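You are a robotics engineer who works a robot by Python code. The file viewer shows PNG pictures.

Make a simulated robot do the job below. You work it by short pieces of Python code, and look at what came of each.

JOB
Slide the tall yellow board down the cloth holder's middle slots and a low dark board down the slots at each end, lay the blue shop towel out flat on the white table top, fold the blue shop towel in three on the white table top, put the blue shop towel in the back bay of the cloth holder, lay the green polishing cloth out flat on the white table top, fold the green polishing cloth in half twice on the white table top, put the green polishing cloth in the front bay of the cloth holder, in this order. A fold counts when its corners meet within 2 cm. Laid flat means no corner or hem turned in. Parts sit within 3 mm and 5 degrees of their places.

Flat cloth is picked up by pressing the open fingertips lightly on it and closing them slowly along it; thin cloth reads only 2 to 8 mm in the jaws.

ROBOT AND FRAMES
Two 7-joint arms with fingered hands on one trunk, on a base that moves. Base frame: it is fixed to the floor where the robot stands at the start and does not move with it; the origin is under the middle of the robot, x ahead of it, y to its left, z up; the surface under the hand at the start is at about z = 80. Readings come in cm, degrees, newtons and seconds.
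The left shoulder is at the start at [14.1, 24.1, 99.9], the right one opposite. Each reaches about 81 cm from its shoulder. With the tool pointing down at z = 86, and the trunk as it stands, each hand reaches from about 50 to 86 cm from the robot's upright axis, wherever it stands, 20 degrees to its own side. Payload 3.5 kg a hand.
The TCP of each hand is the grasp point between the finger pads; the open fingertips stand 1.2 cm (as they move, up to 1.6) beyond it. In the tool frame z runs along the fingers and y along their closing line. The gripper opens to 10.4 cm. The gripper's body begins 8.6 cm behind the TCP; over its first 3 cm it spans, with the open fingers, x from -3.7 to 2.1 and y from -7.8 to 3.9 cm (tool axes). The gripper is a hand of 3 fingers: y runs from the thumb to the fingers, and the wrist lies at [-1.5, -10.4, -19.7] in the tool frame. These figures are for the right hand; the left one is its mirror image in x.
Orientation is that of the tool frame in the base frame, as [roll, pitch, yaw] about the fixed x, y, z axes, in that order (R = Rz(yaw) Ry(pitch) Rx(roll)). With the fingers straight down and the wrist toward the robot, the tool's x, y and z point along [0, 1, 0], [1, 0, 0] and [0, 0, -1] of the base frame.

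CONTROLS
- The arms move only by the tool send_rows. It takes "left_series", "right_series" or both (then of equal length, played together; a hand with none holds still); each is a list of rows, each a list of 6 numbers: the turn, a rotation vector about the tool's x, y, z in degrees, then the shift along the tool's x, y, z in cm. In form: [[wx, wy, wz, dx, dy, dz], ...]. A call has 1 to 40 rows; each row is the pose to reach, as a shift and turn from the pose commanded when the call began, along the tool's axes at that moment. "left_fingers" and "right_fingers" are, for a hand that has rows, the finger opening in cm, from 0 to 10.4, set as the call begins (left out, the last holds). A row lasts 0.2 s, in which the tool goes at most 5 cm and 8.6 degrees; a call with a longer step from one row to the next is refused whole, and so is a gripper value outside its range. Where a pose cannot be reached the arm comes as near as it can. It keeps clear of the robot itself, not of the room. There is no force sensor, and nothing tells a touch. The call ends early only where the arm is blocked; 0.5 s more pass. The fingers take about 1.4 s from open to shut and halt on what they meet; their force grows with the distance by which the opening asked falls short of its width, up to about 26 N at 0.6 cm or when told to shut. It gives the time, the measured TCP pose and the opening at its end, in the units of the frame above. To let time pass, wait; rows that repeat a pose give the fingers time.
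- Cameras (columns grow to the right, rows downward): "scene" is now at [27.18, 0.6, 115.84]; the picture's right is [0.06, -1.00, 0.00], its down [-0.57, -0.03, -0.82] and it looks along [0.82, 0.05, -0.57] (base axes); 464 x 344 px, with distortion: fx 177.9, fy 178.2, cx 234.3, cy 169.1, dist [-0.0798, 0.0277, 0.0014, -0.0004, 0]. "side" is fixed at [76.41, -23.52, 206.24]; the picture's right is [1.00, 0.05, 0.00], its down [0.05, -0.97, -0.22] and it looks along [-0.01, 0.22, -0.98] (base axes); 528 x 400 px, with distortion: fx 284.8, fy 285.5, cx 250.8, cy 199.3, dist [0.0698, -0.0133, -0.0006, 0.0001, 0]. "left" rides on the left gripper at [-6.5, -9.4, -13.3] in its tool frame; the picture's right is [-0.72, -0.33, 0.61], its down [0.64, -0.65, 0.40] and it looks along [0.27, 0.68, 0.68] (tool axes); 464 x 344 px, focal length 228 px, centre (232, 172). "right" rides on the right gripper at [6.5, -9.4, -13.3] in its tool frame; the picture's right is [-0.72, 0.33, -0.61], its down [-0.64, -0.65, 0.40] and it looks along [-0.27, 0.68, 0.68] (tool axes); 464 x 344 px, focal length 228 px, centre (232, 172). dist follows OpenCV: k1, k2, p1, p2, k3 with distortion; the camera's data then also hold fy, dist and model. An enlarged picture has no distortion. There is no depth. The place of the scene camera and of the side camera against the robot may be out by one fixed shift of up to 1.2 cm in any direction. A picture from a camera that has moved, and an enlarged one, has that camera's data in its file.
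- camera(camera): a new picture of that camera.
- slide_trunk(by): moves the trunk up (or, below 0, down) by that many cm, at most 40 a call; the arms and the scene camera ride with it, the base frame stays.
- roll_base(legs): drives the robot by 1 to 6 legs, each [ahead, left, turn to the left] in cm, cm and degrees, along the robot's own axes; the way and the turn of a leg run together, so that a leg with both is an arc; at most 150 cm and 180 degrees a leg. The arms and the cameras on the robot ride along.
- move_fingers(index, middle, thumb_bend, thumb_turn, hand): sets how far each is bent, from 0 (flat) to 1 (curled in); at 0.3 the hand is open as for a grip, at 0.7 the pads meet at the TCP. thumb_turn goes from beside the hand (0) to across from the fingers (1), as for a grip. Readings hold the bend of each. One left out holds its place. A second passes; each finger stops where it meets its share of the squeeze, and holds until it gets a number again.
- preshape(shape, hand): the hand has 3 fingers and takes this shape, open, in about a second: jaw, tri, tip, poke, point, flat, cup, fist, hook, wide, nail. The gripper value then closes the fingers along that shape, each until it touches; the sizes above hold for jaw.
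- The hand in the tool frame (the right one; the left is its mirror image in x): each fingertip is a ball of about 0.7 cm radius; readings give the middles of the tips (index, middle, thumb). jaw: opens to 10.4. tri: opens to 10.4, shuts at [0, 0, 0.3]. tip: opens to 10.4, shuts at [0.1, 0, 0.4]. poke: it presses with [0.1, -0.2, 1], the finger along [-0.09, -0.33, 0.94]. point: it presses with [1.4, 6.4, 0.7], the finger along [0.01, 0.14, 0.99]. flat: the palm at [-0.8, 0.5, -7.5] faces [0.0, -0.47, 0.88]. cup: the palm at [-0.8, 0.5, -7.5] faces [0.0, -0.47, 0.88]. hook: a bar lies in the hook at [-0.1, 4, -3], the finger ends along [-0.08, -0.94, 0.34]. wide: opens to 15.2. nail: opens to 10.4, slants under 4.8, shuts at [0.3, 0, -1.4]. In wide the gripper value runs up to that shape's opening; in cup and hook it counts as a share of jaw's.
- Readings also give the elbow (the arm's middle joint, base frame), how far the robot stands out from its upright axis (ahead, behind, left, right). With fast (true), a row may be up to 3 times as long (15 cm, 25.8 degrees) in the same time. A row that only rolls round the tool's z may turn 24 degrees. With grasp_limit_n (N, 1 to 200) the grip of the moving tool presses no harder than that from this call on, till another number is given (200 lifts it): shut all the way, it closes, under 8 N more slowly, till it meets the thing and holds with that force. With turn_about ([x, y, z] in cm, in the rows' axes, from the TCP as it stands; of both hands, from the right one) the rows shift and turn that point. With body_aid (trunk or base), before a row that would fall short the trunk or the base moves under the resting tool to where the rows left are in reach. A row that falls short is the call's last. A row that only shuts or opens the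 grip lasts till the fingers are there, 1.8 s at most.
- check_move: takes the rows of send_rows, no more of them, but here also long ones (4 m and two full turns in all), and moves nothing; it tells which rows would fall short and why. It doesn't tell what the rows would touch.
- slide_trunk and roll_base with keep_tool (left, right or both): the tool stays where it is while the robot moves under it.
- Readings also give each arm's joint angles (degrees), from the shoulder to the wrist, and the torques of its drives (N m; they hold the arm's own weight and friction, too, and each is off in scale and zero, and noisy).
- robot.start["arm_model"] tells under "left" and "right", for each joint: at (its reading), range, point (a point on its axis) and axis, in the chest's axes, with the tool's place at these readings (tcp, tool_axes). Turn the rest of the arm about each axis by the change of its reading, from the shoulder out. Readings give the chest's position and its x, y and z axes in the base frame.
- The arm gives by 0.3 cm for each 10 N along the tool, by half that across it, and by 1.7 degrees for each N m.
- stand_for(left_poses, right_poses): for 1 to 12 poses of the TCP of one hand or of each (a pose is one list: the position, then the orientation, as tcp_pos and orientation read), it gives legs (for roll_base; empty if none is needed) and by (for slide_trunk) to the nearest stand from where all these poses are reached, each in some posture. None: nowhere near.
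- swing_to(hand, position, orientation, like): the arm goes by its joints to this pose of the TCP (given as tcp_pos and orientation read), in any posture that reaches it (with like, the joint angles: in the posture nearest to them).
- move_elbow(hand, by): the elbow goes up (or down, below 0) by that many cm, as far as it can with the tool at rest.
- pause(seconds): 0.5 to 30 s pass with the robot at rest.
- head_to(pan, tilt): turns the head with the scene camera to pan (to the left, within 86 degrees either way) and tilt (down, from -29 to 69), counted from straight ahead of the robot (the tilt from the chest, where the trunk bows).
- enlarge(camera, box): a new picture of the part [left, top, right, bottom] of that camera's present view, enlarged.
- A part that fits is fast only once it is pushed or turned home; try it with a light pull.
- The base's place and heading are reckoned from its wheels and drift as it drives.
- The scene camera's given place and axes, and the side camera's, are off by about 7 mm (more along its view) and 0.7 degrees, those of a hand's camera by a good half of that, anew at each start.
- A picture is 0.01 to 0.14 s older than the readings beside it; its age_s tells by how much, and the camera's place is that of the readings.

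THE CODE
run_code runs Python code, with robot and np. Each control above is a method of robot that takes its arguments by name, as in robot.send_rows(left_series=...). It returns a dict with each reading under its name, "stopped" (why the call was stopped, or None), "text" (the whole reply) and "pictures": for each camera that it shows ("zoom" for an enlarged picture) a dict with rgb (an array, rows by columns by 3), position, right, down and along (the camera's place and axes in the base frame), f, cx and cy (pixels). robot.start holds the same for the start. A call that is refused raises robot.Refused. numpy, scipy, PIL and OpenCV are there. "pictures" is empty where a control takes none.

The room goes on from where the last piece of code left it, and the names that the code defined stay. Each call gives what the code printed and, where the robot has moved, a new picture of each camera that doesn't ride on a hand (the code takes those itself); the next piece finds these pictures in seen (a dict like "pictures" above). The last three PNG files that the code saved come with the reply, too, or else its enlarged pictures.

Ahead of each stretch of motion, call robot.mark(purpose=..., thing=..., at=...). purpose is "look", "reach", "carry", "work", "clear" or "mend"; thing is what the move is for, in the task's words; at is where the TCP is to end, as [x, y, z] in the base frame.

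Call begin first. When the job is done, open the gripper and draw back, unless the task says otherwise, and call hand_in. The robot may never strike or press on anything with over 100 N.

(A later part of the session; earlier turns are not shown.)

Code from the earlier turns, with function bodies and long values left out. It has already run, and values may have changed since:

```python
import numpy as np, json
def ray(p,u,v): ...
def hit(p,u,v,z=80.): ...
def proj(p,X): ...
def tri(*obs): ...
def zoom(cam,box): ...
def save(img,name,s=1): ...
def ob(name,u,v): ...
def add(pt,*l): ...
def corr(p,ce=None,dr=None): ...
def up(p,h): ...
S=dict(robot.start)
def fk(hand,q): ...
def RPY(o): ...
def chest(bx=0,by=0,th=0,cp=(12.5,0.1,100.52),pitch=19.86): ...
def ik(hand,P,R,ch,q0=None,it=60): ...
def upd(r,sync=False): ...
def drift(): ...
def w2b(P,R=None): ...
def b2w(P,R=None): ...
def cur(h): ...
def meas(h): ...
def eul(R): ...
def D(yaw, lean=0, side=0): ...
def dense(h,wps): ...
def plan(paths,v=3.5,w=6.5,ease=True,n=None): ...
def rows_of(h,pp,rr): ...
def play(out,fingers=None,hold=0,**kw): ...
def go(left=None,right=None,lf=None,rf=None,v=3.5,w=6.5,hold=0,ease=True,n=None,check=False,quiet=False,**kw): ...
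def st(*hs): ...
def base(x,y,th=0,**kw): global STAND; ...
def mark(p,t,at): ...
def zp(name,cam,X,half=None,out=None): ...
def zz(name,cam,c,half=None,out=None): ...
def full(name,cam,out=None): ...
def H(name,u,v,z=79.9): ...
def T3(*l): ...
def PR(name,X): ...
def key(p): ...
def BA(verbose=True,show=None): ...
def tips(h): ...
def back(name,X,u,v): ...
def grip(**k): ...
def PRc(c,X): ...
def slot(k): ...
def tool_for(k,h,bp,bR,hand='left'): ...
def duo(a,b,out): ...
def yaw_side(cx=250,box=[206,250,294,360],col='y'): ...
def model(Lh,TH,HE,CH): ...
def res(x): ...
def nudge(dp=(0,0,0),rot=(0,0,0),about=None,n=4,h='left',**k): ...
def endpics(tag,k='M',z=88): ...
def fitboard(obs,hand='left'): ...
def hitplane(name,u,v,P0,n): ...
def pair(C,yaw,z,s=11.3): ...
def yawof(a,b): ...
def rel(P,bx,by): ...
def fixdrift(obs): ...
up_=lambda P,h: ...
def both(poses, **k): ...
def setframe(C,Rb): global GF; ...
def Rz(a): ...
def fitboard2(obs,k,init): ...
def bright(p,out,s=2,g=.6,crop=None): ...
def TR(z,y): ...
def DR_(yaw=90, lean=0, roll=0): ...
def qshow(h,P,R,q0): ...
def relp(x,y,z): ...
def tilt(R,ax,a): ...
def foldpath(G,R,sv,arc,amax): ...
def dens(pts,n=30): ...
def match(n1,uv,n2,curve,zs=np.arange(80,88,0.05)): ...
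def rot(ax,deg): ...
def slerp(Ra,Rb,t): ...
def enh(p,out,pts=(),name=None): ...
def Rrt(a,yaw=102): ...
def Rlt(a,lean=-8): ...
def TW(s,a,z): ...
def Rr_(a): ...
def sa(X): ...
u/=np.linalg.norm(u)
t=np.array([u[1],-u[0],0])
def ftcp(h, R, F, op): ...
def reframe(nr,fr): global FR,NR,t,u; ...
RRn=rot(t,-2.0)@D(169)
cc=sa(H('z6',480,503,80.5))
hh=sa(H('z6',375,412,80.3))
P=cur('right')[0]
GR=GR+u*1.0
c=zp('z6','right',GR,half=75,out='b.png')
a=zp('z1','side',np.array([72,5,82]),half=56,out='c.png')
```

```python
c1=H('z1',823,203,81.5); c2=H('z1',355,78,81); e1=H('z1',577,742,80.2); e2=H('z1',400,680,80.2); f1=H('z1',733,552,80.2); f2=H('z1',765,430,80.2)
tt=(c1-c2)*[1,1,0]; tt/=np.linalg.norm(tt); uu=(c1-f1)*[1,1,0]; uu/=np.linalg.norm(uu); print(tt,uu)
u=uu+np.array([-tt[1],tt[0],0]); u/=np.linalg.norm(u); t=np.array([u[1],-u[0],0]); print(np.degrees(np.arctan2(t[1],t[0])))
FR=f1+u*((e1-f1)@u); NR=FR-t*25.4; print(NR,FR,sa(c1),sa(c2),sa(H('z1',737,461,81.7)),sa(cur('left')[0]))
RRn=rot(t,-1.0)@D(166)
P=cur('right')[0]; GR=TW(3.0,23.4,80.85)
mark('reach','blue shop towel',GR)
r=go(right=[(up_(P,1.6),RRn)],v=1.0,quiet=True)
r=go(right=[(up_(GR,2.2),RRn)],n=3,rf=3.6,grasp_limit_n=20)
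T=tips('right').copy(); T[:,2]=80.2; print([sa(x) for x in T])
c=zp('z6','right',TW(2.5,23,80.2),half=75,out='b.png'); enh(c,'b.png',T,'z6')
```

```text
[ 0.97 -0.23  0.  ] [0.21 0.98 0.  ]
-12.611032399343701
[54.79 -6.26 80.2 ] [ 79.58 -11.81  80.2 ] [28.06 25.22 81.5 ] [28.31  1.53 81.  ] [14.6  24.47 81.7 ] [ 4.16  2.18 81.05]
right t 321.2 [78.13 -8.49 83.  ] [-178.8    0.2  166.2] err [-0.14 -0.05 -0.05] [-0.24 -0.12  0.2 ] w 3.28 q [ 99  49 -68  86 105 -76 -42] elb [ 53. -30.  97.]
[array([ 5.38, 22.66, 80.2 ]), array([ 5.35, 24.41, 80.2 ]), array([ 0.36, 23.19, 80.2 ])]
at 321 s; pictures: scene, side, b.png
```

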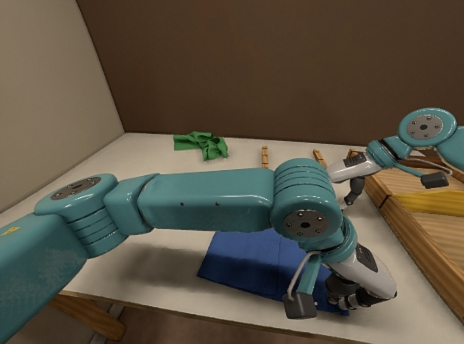

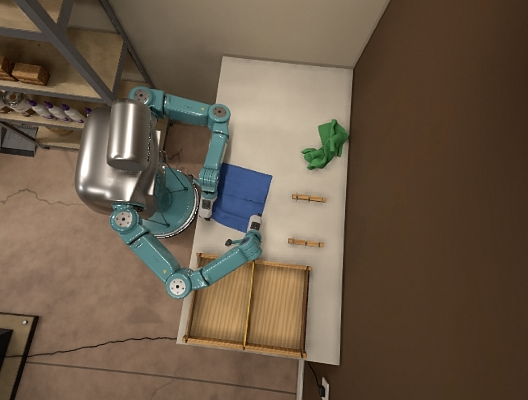

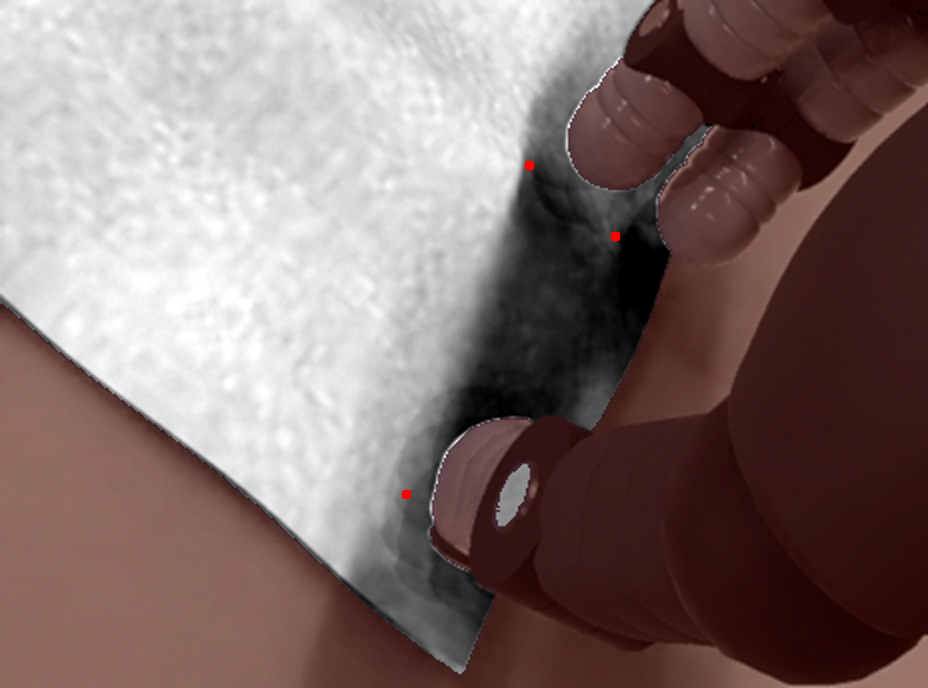

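```python
print(sa(H('z6',462,674,80.3)),sa(H('z6',340,578,80.2)))
GR=TW(2.3,23.45,80.85)
r=go(right=[(up_(GR,0.9),RRn),(GR,RRn)],v=0.7,w=2)
print([sa(x) for x in tips('right')])
r=go(right=[(GR+u*0.4,RRn)],n=4,rf=1.9,grasp_limit_n=7.5)
print([sa(x) for x in tips('right')])
c=zp('z5','left',GR,half=36,out='a.png'); bright(c,'a.png')
c=zp('z6','right',GR,half=75,out='b.png'); bright(c,'b.png')
```

```text
[-1.08 24.8  80.3 ] [-0.9  22.89 80.2 ]
right t 322.6 [78.17 -9.16 81.2 ] [-179.2    0.3  166.2] err [-0.   -0.02  0.35] [ 0.13 -0.32  0.2 ] w 3.51 q [ 96  50 -68  86 105 -74 -44] elb [ 52. -30.  96.]
[array([ 4.68, 22.93, 80.83]), array([ 4.61, 24.61, 80.68]), array([-0.29, 23.37, 80.88])]
right t 324.0 [78.4  -8.72 81.19] [-179.     0.4  166.2] err [0.14 0.02 0.34] [-0.09 -0.36  0.2 ] w 2.2 q [ 96  49 -68  86 104 -74 -44] elb [ 53. -30.  96.]
[array([ 4.19, 22.98, 80.85]), array([ 4.42, 24.74, 80.84]), array([ 1.81, 23.48, 81.19])]
at 324 s; pictures: scene, side, a.png, b.png
```

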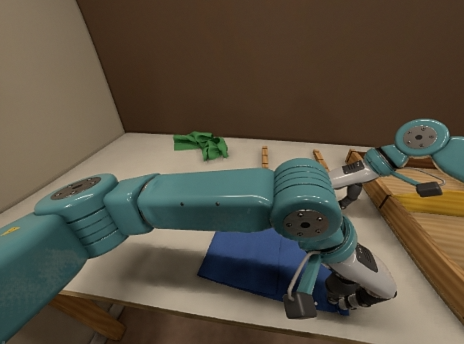

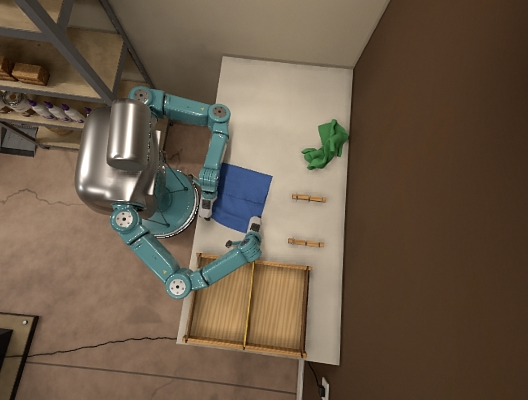

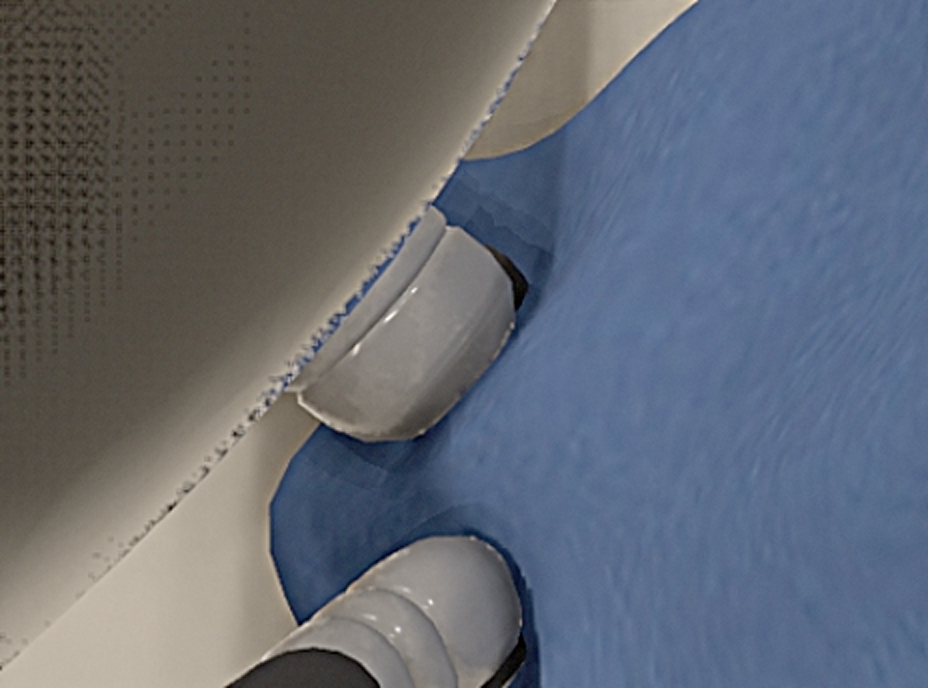

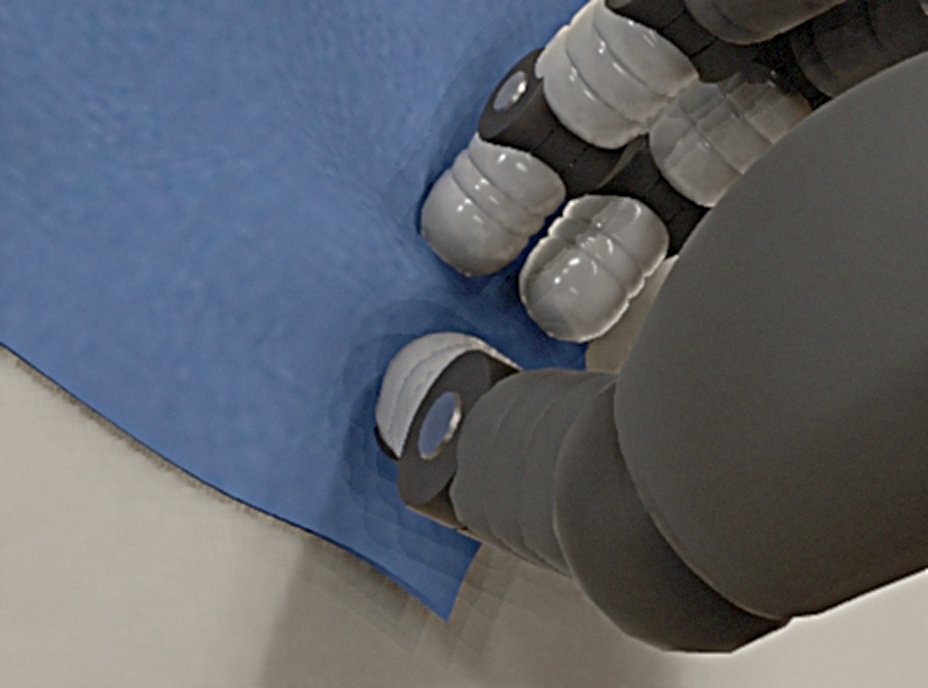

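```python
print('hem now',sa(H('z6',447,620,80.4)),sa(H('z6',320,537,80.3)))
hs=sa(H('z6',350,552,80.3))[0]
fs=np.mean([sa(x)[0] for x in tips('right')[:2]])
op=fs-(hs+0.4)-1.4; print(hs,fs,op)
Pn=TW(fs-op/2-0.7,23.5,80.9)
r=go(right=[(Pn,RRn)],n=3,rf=op,grasp_limit_n=20)
RRn=rot(t,0.2)@D(166)
r=go(right=[(Pn,RRn)],n=2)
print([sa(x) for x in tips('right')])
c=zp('z6','right',Pn,half=75,out='a.png'); bright(c,'a.png')
```

```text
hem now [-0.41 24.84 80.4 ] [-0.42 23.01 80.3 ]
-0.36 4.305 2.8649999999999998
right t 325.1 [78.12 -9.28 81.27] [-179.     0.4  166.1] err [-0.07 -0.01  0.37] [-0.09 -0.36  0.1 ] w 3.16 q [ 96  50 -68  86 105 -74 -44] elb [ 52. -31.  96.]
right t 326.1 [78.15 -9.2  81.2 ] [180.    0.1 166.1] err [-0.04  0.07  0.3 ] [-0.22 -0.05  0.1 ] w 2.05 q [ 96  50 -68  85 106 -74 -45] elb [ 53. -31.  96.]
[array([ 3.6 , 22.87, 80.86]), array([ 3.83, 24.61, 80.93]), array([ 1.01, 23.36, 81.05])]
at 326 s; pictures: scene, side, a.png
```

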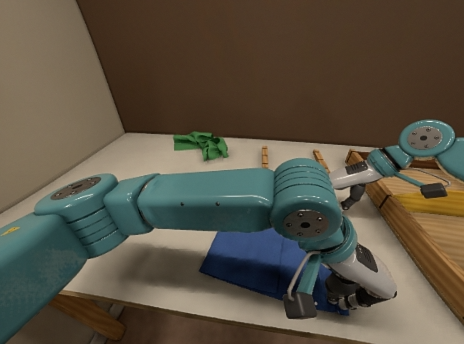

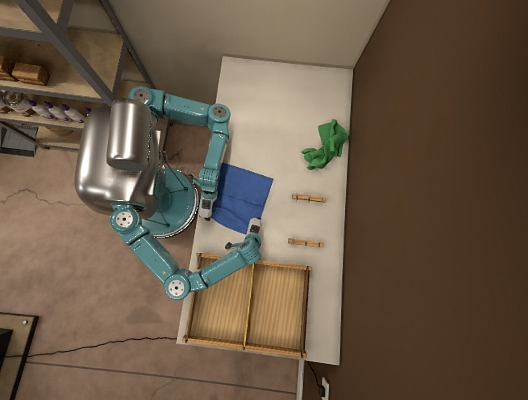

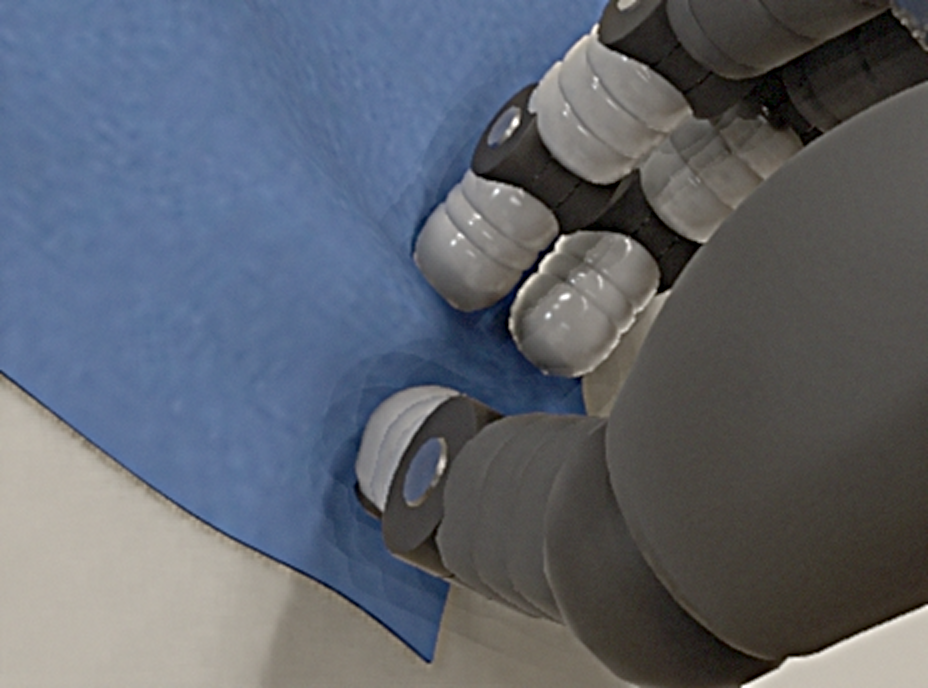

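```python
P=cur('right')[0]
r=go(right=[(up_(P,1.9),RRn)],v=1.0,quiet=True)
r=go(right=[(up_(P,2.2),RRn)],n=2,rf=3.9,grasp_limit_n=20)
a=zp('z1','side',np.array([72,5,82]),half=56,out='c.png'); bright(a,'c.png')
T=tips('right').copy(); T[:,2]=80.2; print([sa(x) for x in T],S['right_fingertips'])
c=zp('z6','right',P,half=75,out='b.png'); enh(c,'b.png',T,'z6')
c=zp('z5','left',P,half=36,out='a.png'); bright(c,'a.png')
```

```text
right t 328.1 [78.16 -9.14 83.24] [-179.9    0.   166.1] err [-0.03  0.13  0.14] [-0.29  0.07  0.1 ] w 3.67 q [ 98  50 -67  85 106 -76 -44] elb [ 53. -31.  97.]
[array([ 4.92, 22.86, 80.2 ]), array([ 4.88, 24.55, 80.2 ]), array([-0.44, 23.38, 80.2 ])] [[0.64, 2.61, 0.39], [-1.05, 2.61, 0.41], [0.0, -2.73, 0.32]]
at 328 s; pictures: scene, side, c.png, b.png, a.png
```

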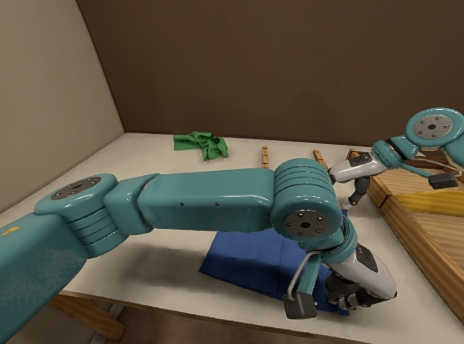

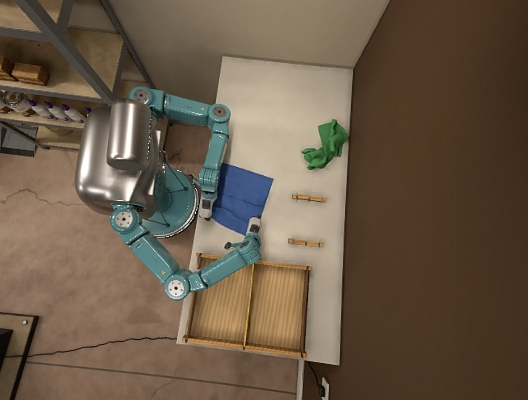

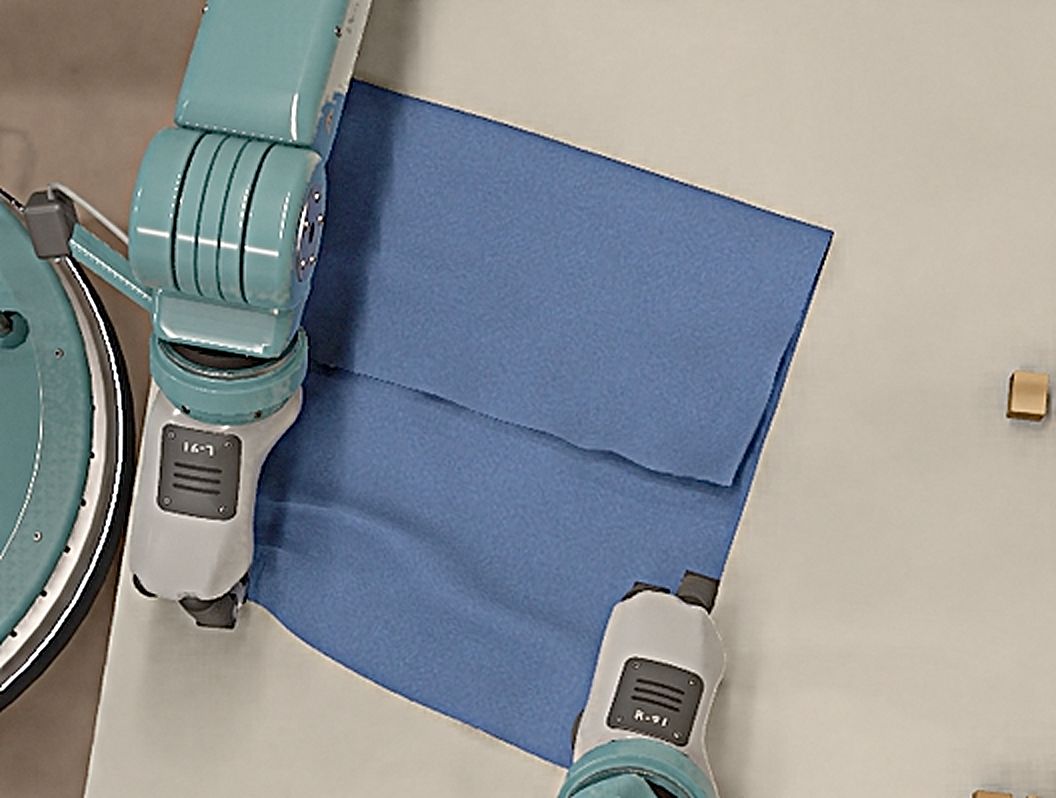

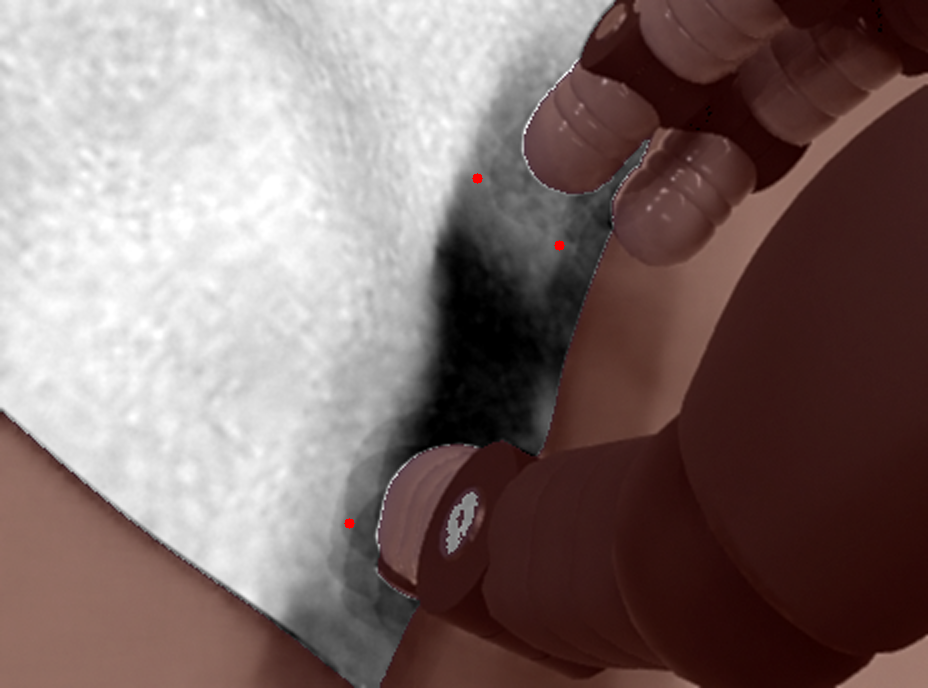

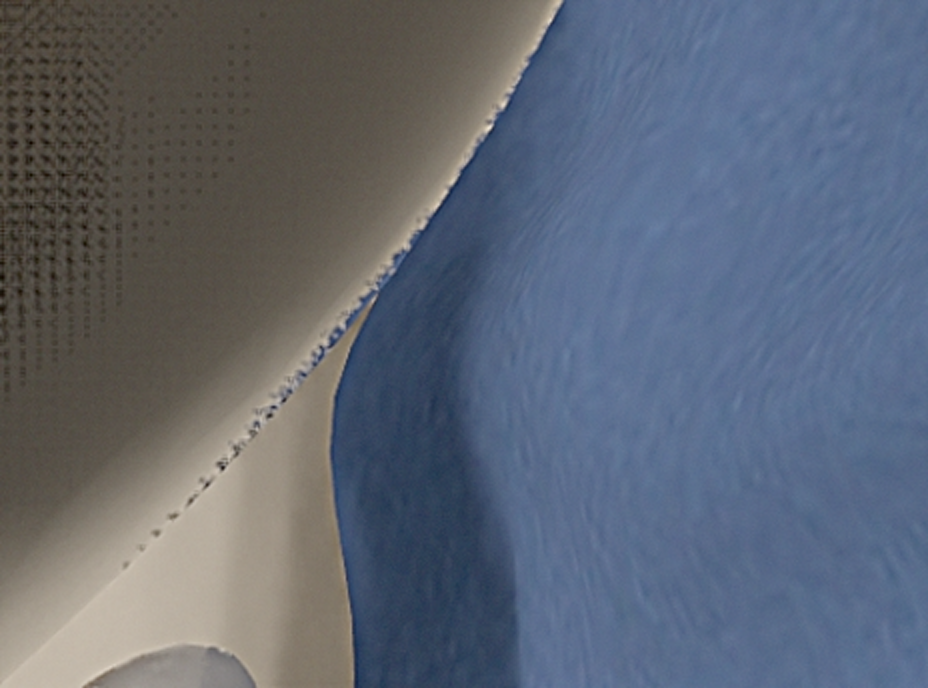

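```python
hs=sa(H('z6',285,625,80.2)); print(hs,sa(H('z6',375,690,80.3)))
RRn=rot(t,0.7)@D(164)
GR=TW(hs[0]+0.45+2.7,23.3,81.05)
mark('reach','blue shop towel',GR)
r=go(right=[(up_(GR,1.0),RRn),(GR,RRn)],v=0.7,w=2)
print([sa(x) for x in tips('right')])
GR=GR+u*1.2
r=go(right=[(GR,RRn)],n=7,rf=0,grasp_limit_n=7.5)
print(S['right_fingertips'])
c=zp('z5','left',GR,half=36,out='a.png'); bright(c,'a.png')
c=zp('z6','right',GR,half=75,out='b.png'); bright(c,'b.png')
a=zp('z1','side',np.array([72,5,82]),half=56,out='c.png'); bright(a,'c.png')
```

```text
[-1.85 23.18 80.2 ] [-1.96 24.55 80.3 ]
right t 329.3 [ 77.89 -10.06  81.23] [179.3  -0.1 164.4] err [0.08 0.02 0.18] [0.02 0.06 0.4 ] w 3.69 q [ 96  52 -69  87 107 -72 -44] elb [ 51. -32.  97.]
[array([ 3.99, 22.87, 80.87]), array([ 3.9 , 24.56, 80.85]), array([-1.38, 23.23, 80.88])]
right t 331.2 [78.11 -8.8  81.36] [179.2   0.1 164. ] err [0.04 0.11 0.31] [ 0.06 -0.16  0.  ] w 0.0 q [ 96  51 -69  88 106 -71 -42] elb [ 52. -31.  97.]
[[0.68, 0.45, 0.52], [-0.96, 0.27, 0.39], [-0.08, -1.07, 0.33]]
at 332 s; pictures: scene, side, a.png, b.png, c.png
```

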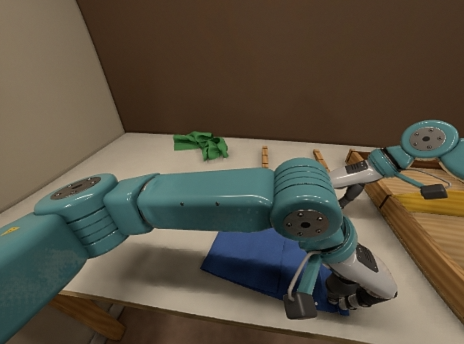

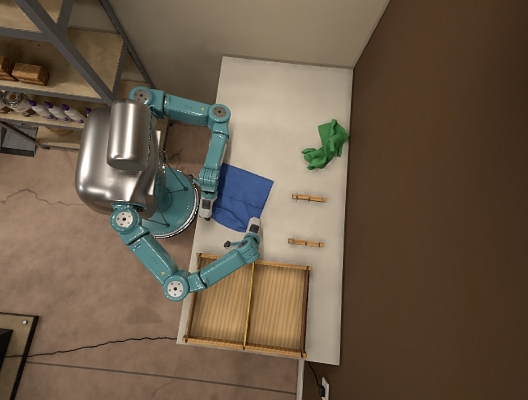

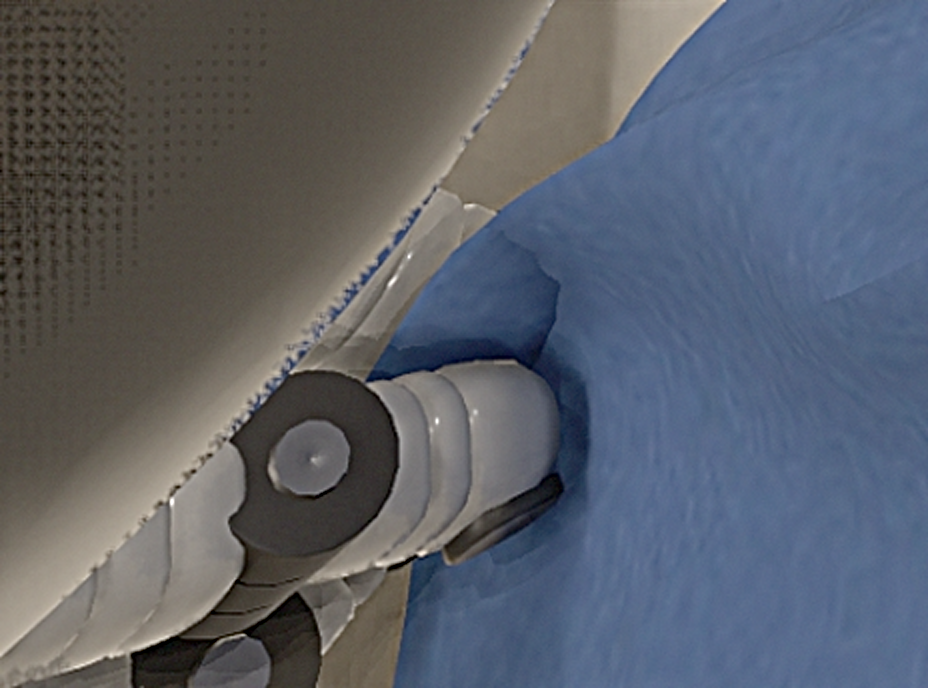

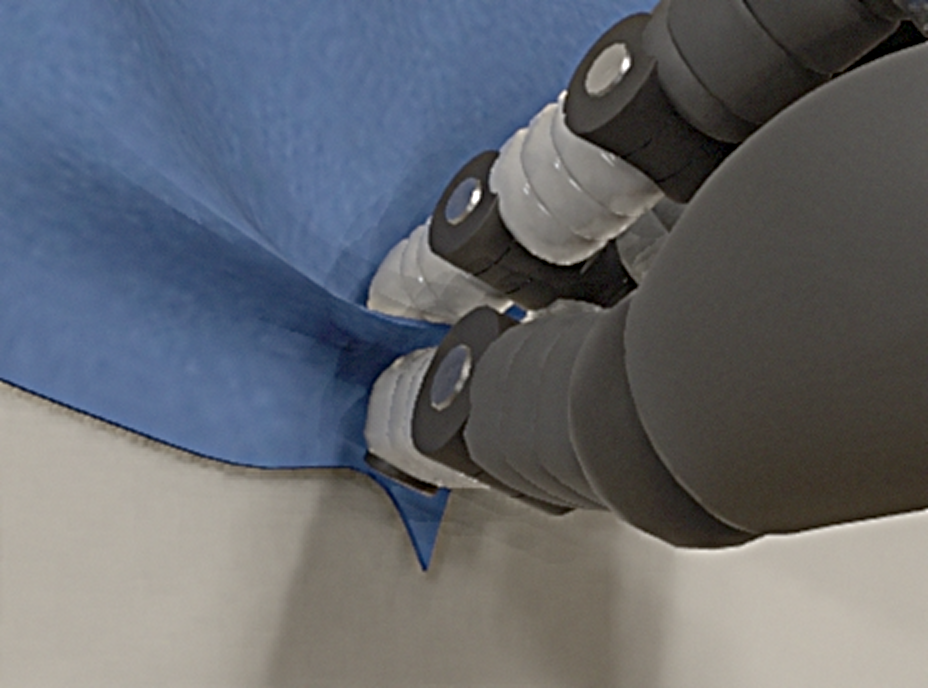

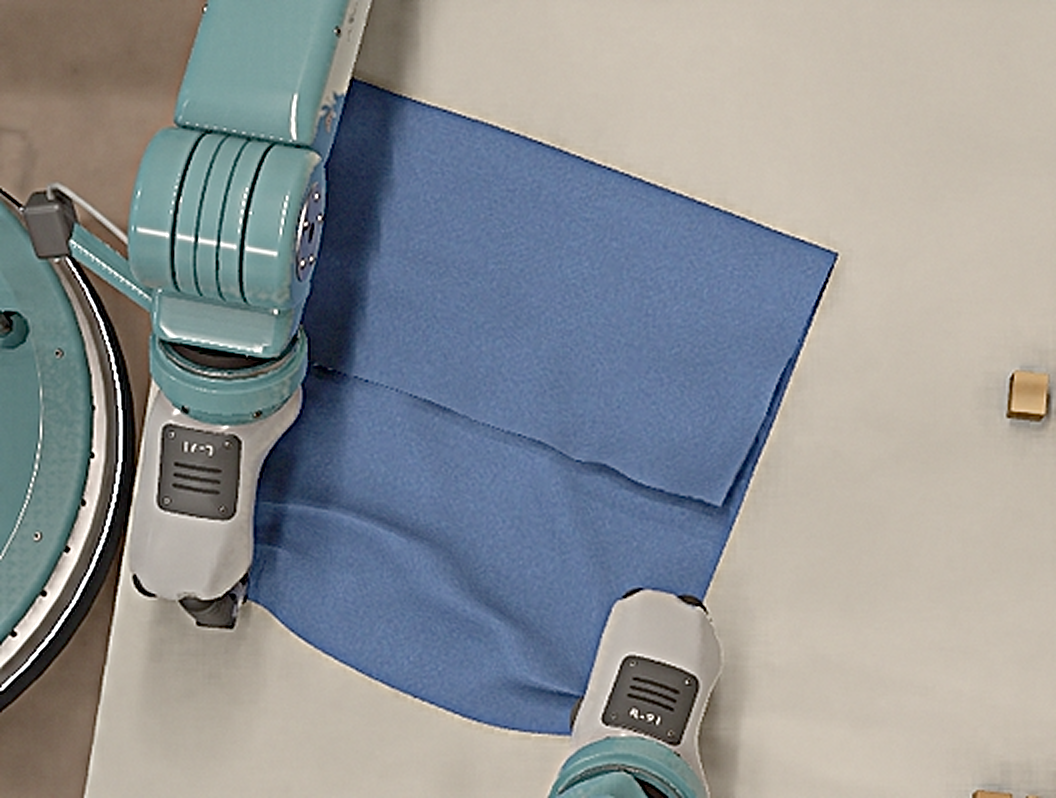

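```python
c1=H('z1',837,253,81.3); c2=H('z1',355,79,80.8); f1=H('z1',709,597,80.2)
tt=(c1-c2)*[1,1,0]; tt/=np.linalg.norm(tt); uu=(c1-f1)*[1,1,0]; uu/=np.linalg.norm(uu)
u=uu+np.array([-tt[1],tt[0],0]); u/=np.linalg.norm(u); t=np.array([u[1],-u[0],0]); print(np.degrees(np.arctan2(tt[1],tt[0])),np.degrees(np.arctan2(t[1],t[0])))
FR=c1-u*29.0; FR[2]=80.2; NR=FR-t*25.3
PL,RL_=cur('left'); PRr,RR_=cur('right')
print(sa(c2),sa(f1),'flap1',sa(H('z1',722,506,81.6)),sa(H('z1',315,367,80.5)),'hands',sa(PL),sa(PRr),np.linalg.norm(PL-PRr))
ang=np.degrees(np.arctan2(t[1],t[0]))
sL,aL_=sa(PL)[:2]; sR,aR_=sa(PRr)[:2]
arc3=[(0.03,82.6),(0.14,85.6),(0.36,88.8),(0.58,90.2),(0.82,89.2),(1.0,86.8)]
L=[];Rp=[]
for i,(f,z) in enumerate(arc3):
    k=f
    L.append((TW(sL+(21.8-sL)*f,aL_+(2.2-aL_)*f,z),rot(t,-12*k)@D(-6+(ang+3+6)*k)))
    Rp.append((TW(sR+(21.5-sR)*f,aR_+(23.2-aR_)*f-0.3*min(1,3*f),z),rot(t,-12*k)@D(164)))
print([round(np.linalg.norm(a[0]-b[0]),1) for a,b in zip(L,Rp)])
r=go(left=L,right=Rp,v=1.3,w=3,check=True)
```

```text
-18.228247214032805 -18.063672596294438
[29.07  0.19 80.8 ] [11.29 25.35 80.2 ] flap1 [15.34 24.44 81.6 ] [14.96  3.81 80.5 ] hands [ 5.08  3.16 81.05] [ 5.43 24.34 81.05] 21.188969703805153
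[np.float64(21.2), np.float64(21.0), np.float64(20.8), np.float64(20.8), np.float64(20.7), np.float64(20.7)]
check 21 every row is in reach
left fingertips at the last pose, as now bent (base frame): [[60.6, 14.8, 86.4], [62.1, 14.4, 86.3], [61.5, 15.9, 86.2]]
right fingertips at the last pose, as now bent (base frame): [[80.4, 9.2, 86.2], [82.1, 8.6, 86.3], [80.7, 7.8, 86.6]]
at 332 s; pictures: scene, side
```

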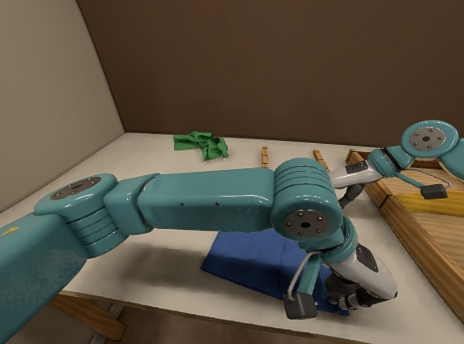

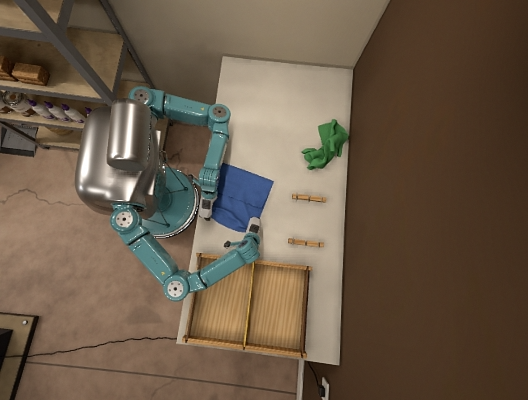

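```python
L=[];Rp=[]
for i,(f,z) in enumerate(arc3):
    k=f
    L.append((TW(sL+(21.8-sL)*f,aL_+(2.15-aL_)*min(1,1.5*f),z),rot(t,-12*k)@D(-6+(ang+3+6)*k)))
    Rp.append((TW(sR+(21.5-sR)*f,aR_+(23.4-aR_)*min(1,1.5*f),z),rot(t,-12*k)@D(164)))
print([float(round(np.linalg.norm(a[0]-b[0]),1)) for a,b in zip(L,Rp)])
mark('work','blue shop towel',Rp[-1][0])
r=go(left=L[:1],right=Rp[:1],n=3,lf=0,rf=0,grasp_limit_n=22,quiet=True)
if not r['stopped']: r=go(left=L[1:],right=Rp[1:],v=1.3,w=3)
b=zp('z2','scene',TW(20,8,82),half=100,out='a.png'); bright(b,'a.png')
c=zp('z6','right',TW(20,21,83),half=140,out='b.png'); bright(c,'b.png')
a=zp('z1','side',TW(20,12,82),half=50,out='c.png'); bright(a,'c.png')
```

```text
[21.2, 21.2, 21.2, 21.2, 21.3, 21.3]
STOPPED: stopped in row 3 (left hand): the arm was blocked; the commanded pose is now the measured one
t: 332.6
left_tcp_pos: [57.16, -0.94, 81.8]
left_orientation: [-179.9, -0.2, -5.1]
left_gripper_width: 0.0
left_shape: jaw
left_bend: [0.71, 0.7, 0.7, 1.0]
left_fingertips: [[-0.63, -0.03, 0.34], [0.54, 0.31, 0.46], [0.46, -0.77, 0.31]]
left_joint angles: [99.8, 0.8, -78.1, 100.9, 80.6, -66.4, 2.4]
left_joint torques: [12.22, -0.31, 5.95, 0.8, 0.01, 0.59, 0.01]
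left_elbow: [60.24, 36.48, 95.77]
right_tcp_pos: [77.51, -6.79, 81.83]
right_orientation: [179.7, 0.2, 164.9]
right_gripper_width: 0.0
right_shape: jaw
right_bend: [0.68, 0.71, 0.7, 1.0]
right_fingertips: [[0.82, 0.4, 0.53], [-1.3, 0.2,
at 334 s; pictures: scene, side, a.png, b.png, c.png
```

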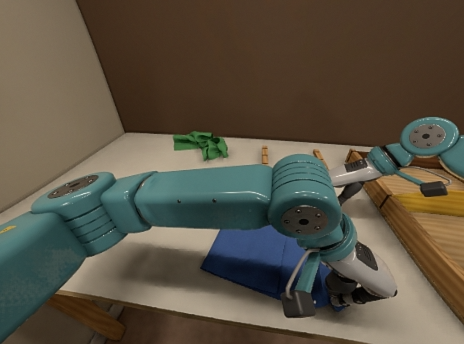

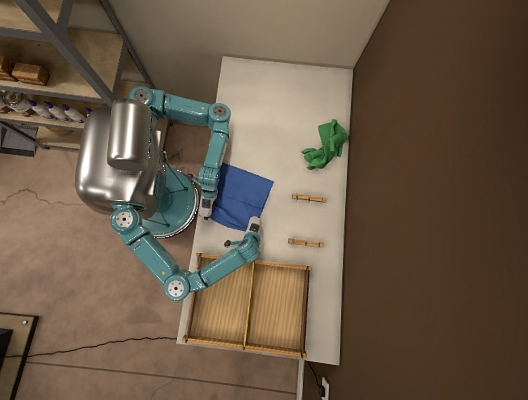

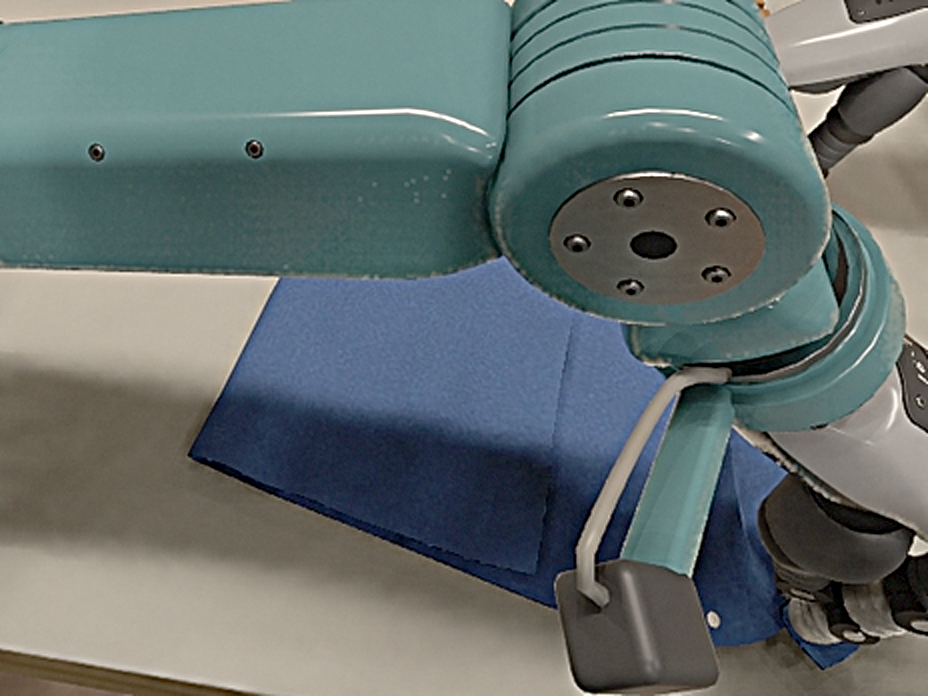

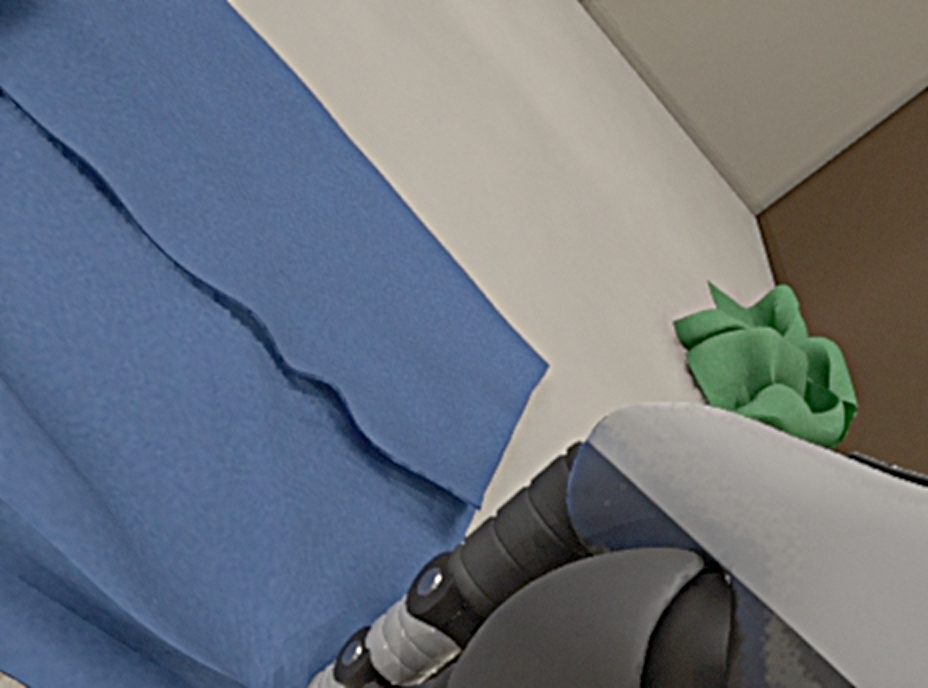

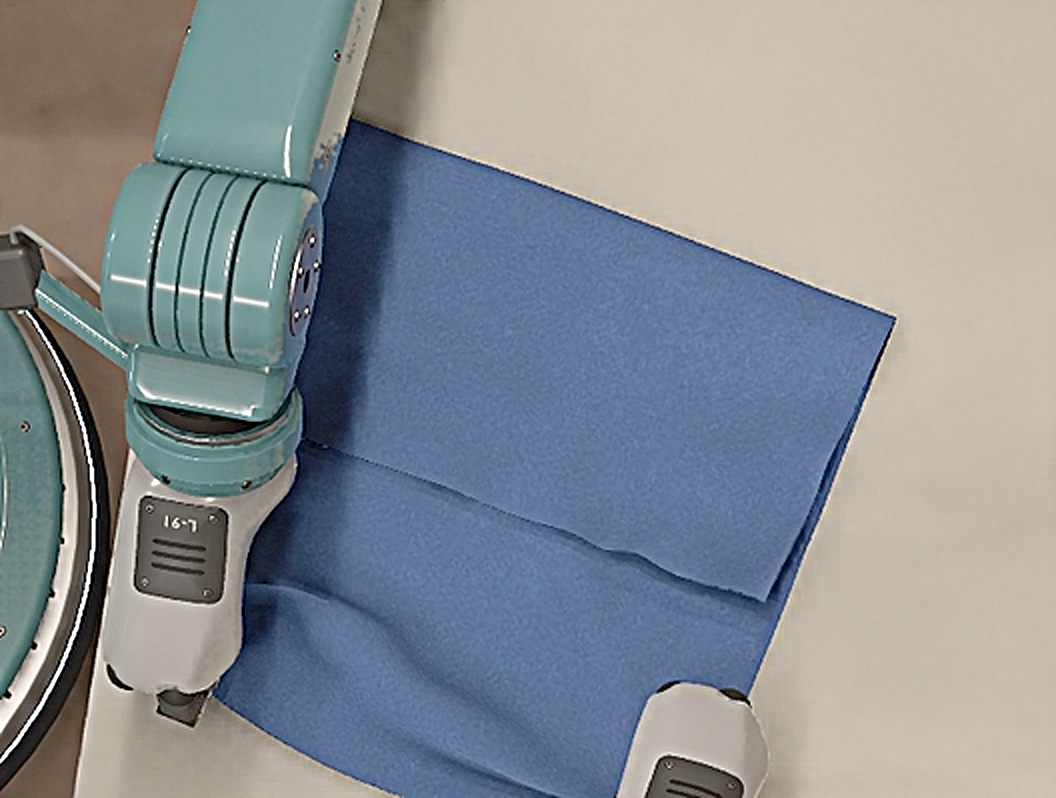

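```python
r=go(left=L[:2],right=Rp[:2],v=0.9,w=3)
print(r['stopped'],S['left_fingertips'],S['right_fingertips'])
c=zp('z5','left',cur('left')[0],half=110,out='a.png'); bright(c,'a.png')
c=zp('z6','right',cur('right')[0],half=110,out='b.png'); bright(c,'b.png')
```

```text
left t 335.6 [58.53 -0.59 85.69] [178.3   0.4  -7.6] err [ 0.19 -0.2   0.09] [-0.04  0.09 -0.32] w 0.0 q [102   4 -73 103  86 -69  -1] elb [61. 38. 97.]
right t 335.6 [78.68 -6.72 85.52] [-178.6    0.1  164. ] err [ 0.1  -0.   -0.08] [ 0.22 -0.23  0.  ] w 0.0 q [102  46 -68  86 104 -77 -36] elb [ 54. -29.  98.]
None [[-0.56, -0.7, 0.05], [0.57, 0.43, 0.47], [0.73, -0.62, 0.18]] [[0.69, 0.37, 0.53], [-0.98, 0.33, 0.45], [-0.17, -0.53, 0.41]]
at 336 s; pictures: scene, side, a.png, b.png
```

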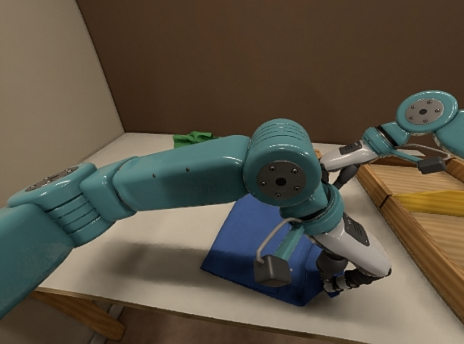

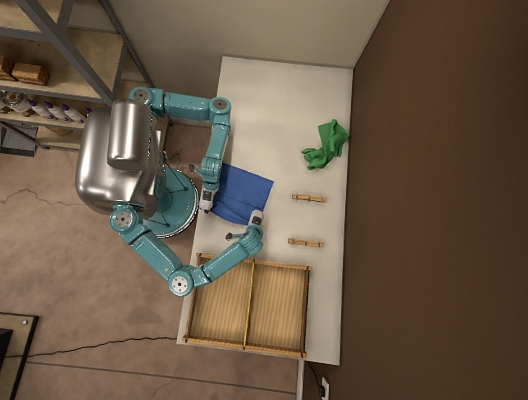

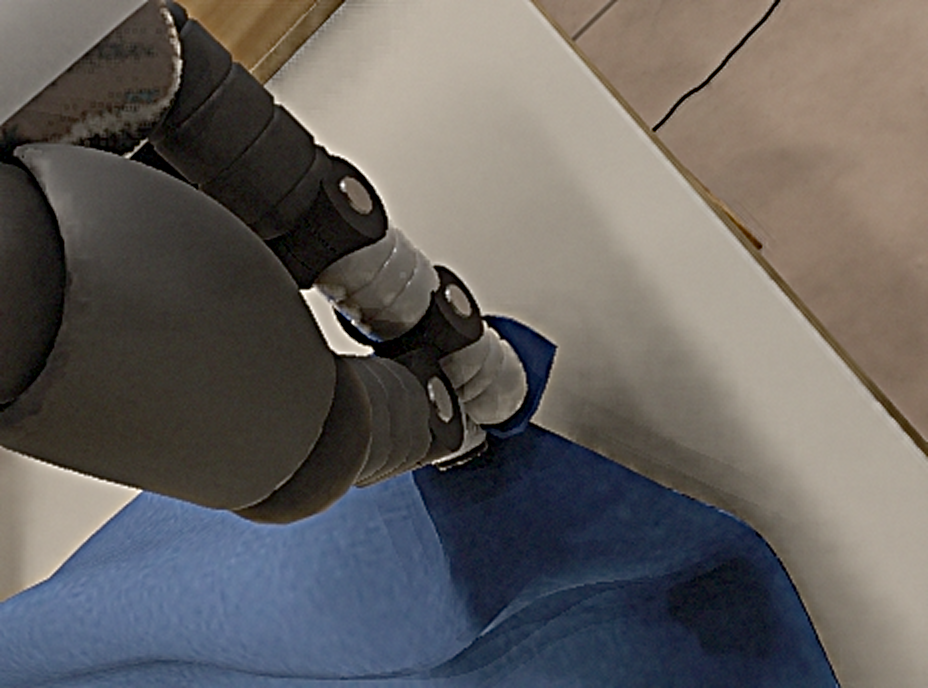

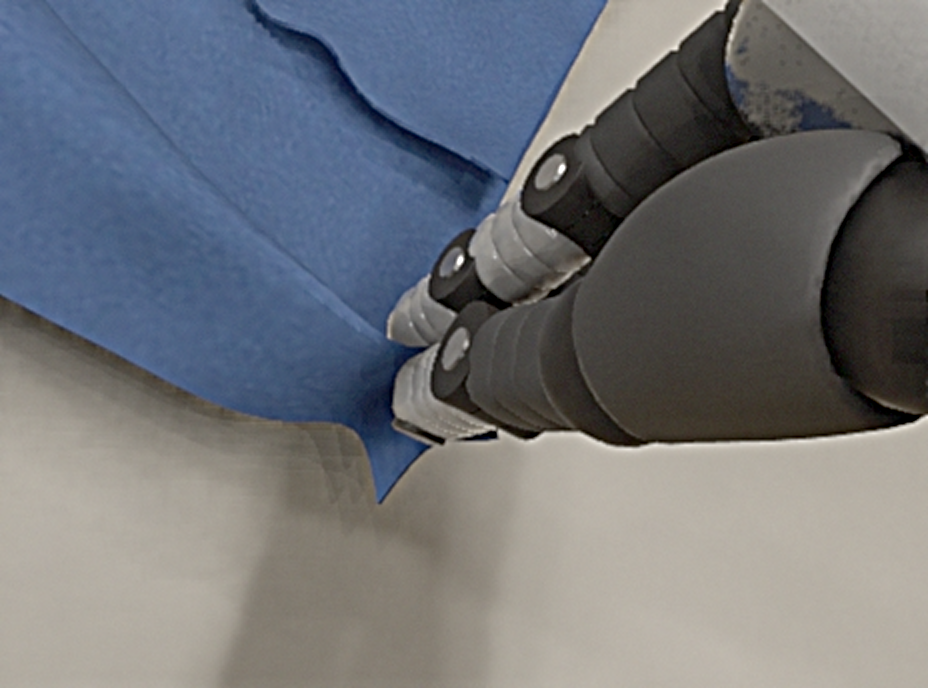

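```python
r=go(left=L[2:],right=Rp[2:],v=1.2,w=3,lf=0,rf=0,grasp_limit_n=15)
print(r['stopped'],S['left_fingertips'],S['right_fingertips'])
b=zp('z2','scene',TW(20,8,82),half=100,out='a.png'); bright(b,'a.png')
c=zp('z6','right',TW(19,21,83),half=140,out='b.png'); bright(c,'b.png')
a=zp('z1','side',TW(20,12,82),half=50,out='c.png'); bright(a,'c.png')
```

```text
STOPPED: stopped in row 2 (right hand): the arm was blocked; the commanded pose is now the measured one
t: 337.2
left_tcp_pos: [57.78, 1.24, 85.69]
left_orientation: [178.3, 0.5, -6.8]
left_gripper_width: 0.0
left_shape: jaw
left_bend: [0.74, 0.69, 0.7, 1.0]
left_fingertips: [[-0.45, -1.09, -0.19], [1.18, 0.58, 0.64], [0.54, -0.3, 0.04]]
left_joint angles: [101.7, 4.5, -72.7, 102.9, 86.8, -69.4, -0.8]
left_joint torques: [12.99, 0.02, 6.28, 0.48, 0.1, 0.57, -0.02]
left_elbow: [60.64, 38.49, 96.93]
right_tcp_pos: [78.09, -4.9, 85.64]
right_orientation: [-178.6, 0.0, 164.8]
right_gripper_width: 0.0
right_shape: jaw
right_bend: [0.67, 0.71, 0.7, 1.0]
right_fingertips: [[0.7, 0.52, 0.49], [-1.17, 0.
left t 337.2 [58.49 -0.32 85.69] [178.3   0.5  -7.6] err [0. 0. 0.] [0. 0. 0.] w 0.0 q [102   4 -73 103  87 -69  -1] elb [61. 38. 97.]
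right t 337.2 [78.71 -6.74 85.64] [-178.6    0.   164. ] err [0. 0. 0.] [0. 0. 0.] w 0.0 q [102  46 -68  85 104 -77 -36] elb [ 54. -29.  98.]
stopped in row 2 (right hand): the arm was blocked; the commanded pose is now the measured one [[-0.45, -1.09, -0.19], [1.18, 0.58, 0.64], [0.54, -0.3, 0.04]] [[0.7, 0.52, 0.49], [-1.17, 0.27, 0.55], [-0.08, -0.58, 0.43]]
at 338 s; pictures: scene, side, a.png, b.png, c.png
```

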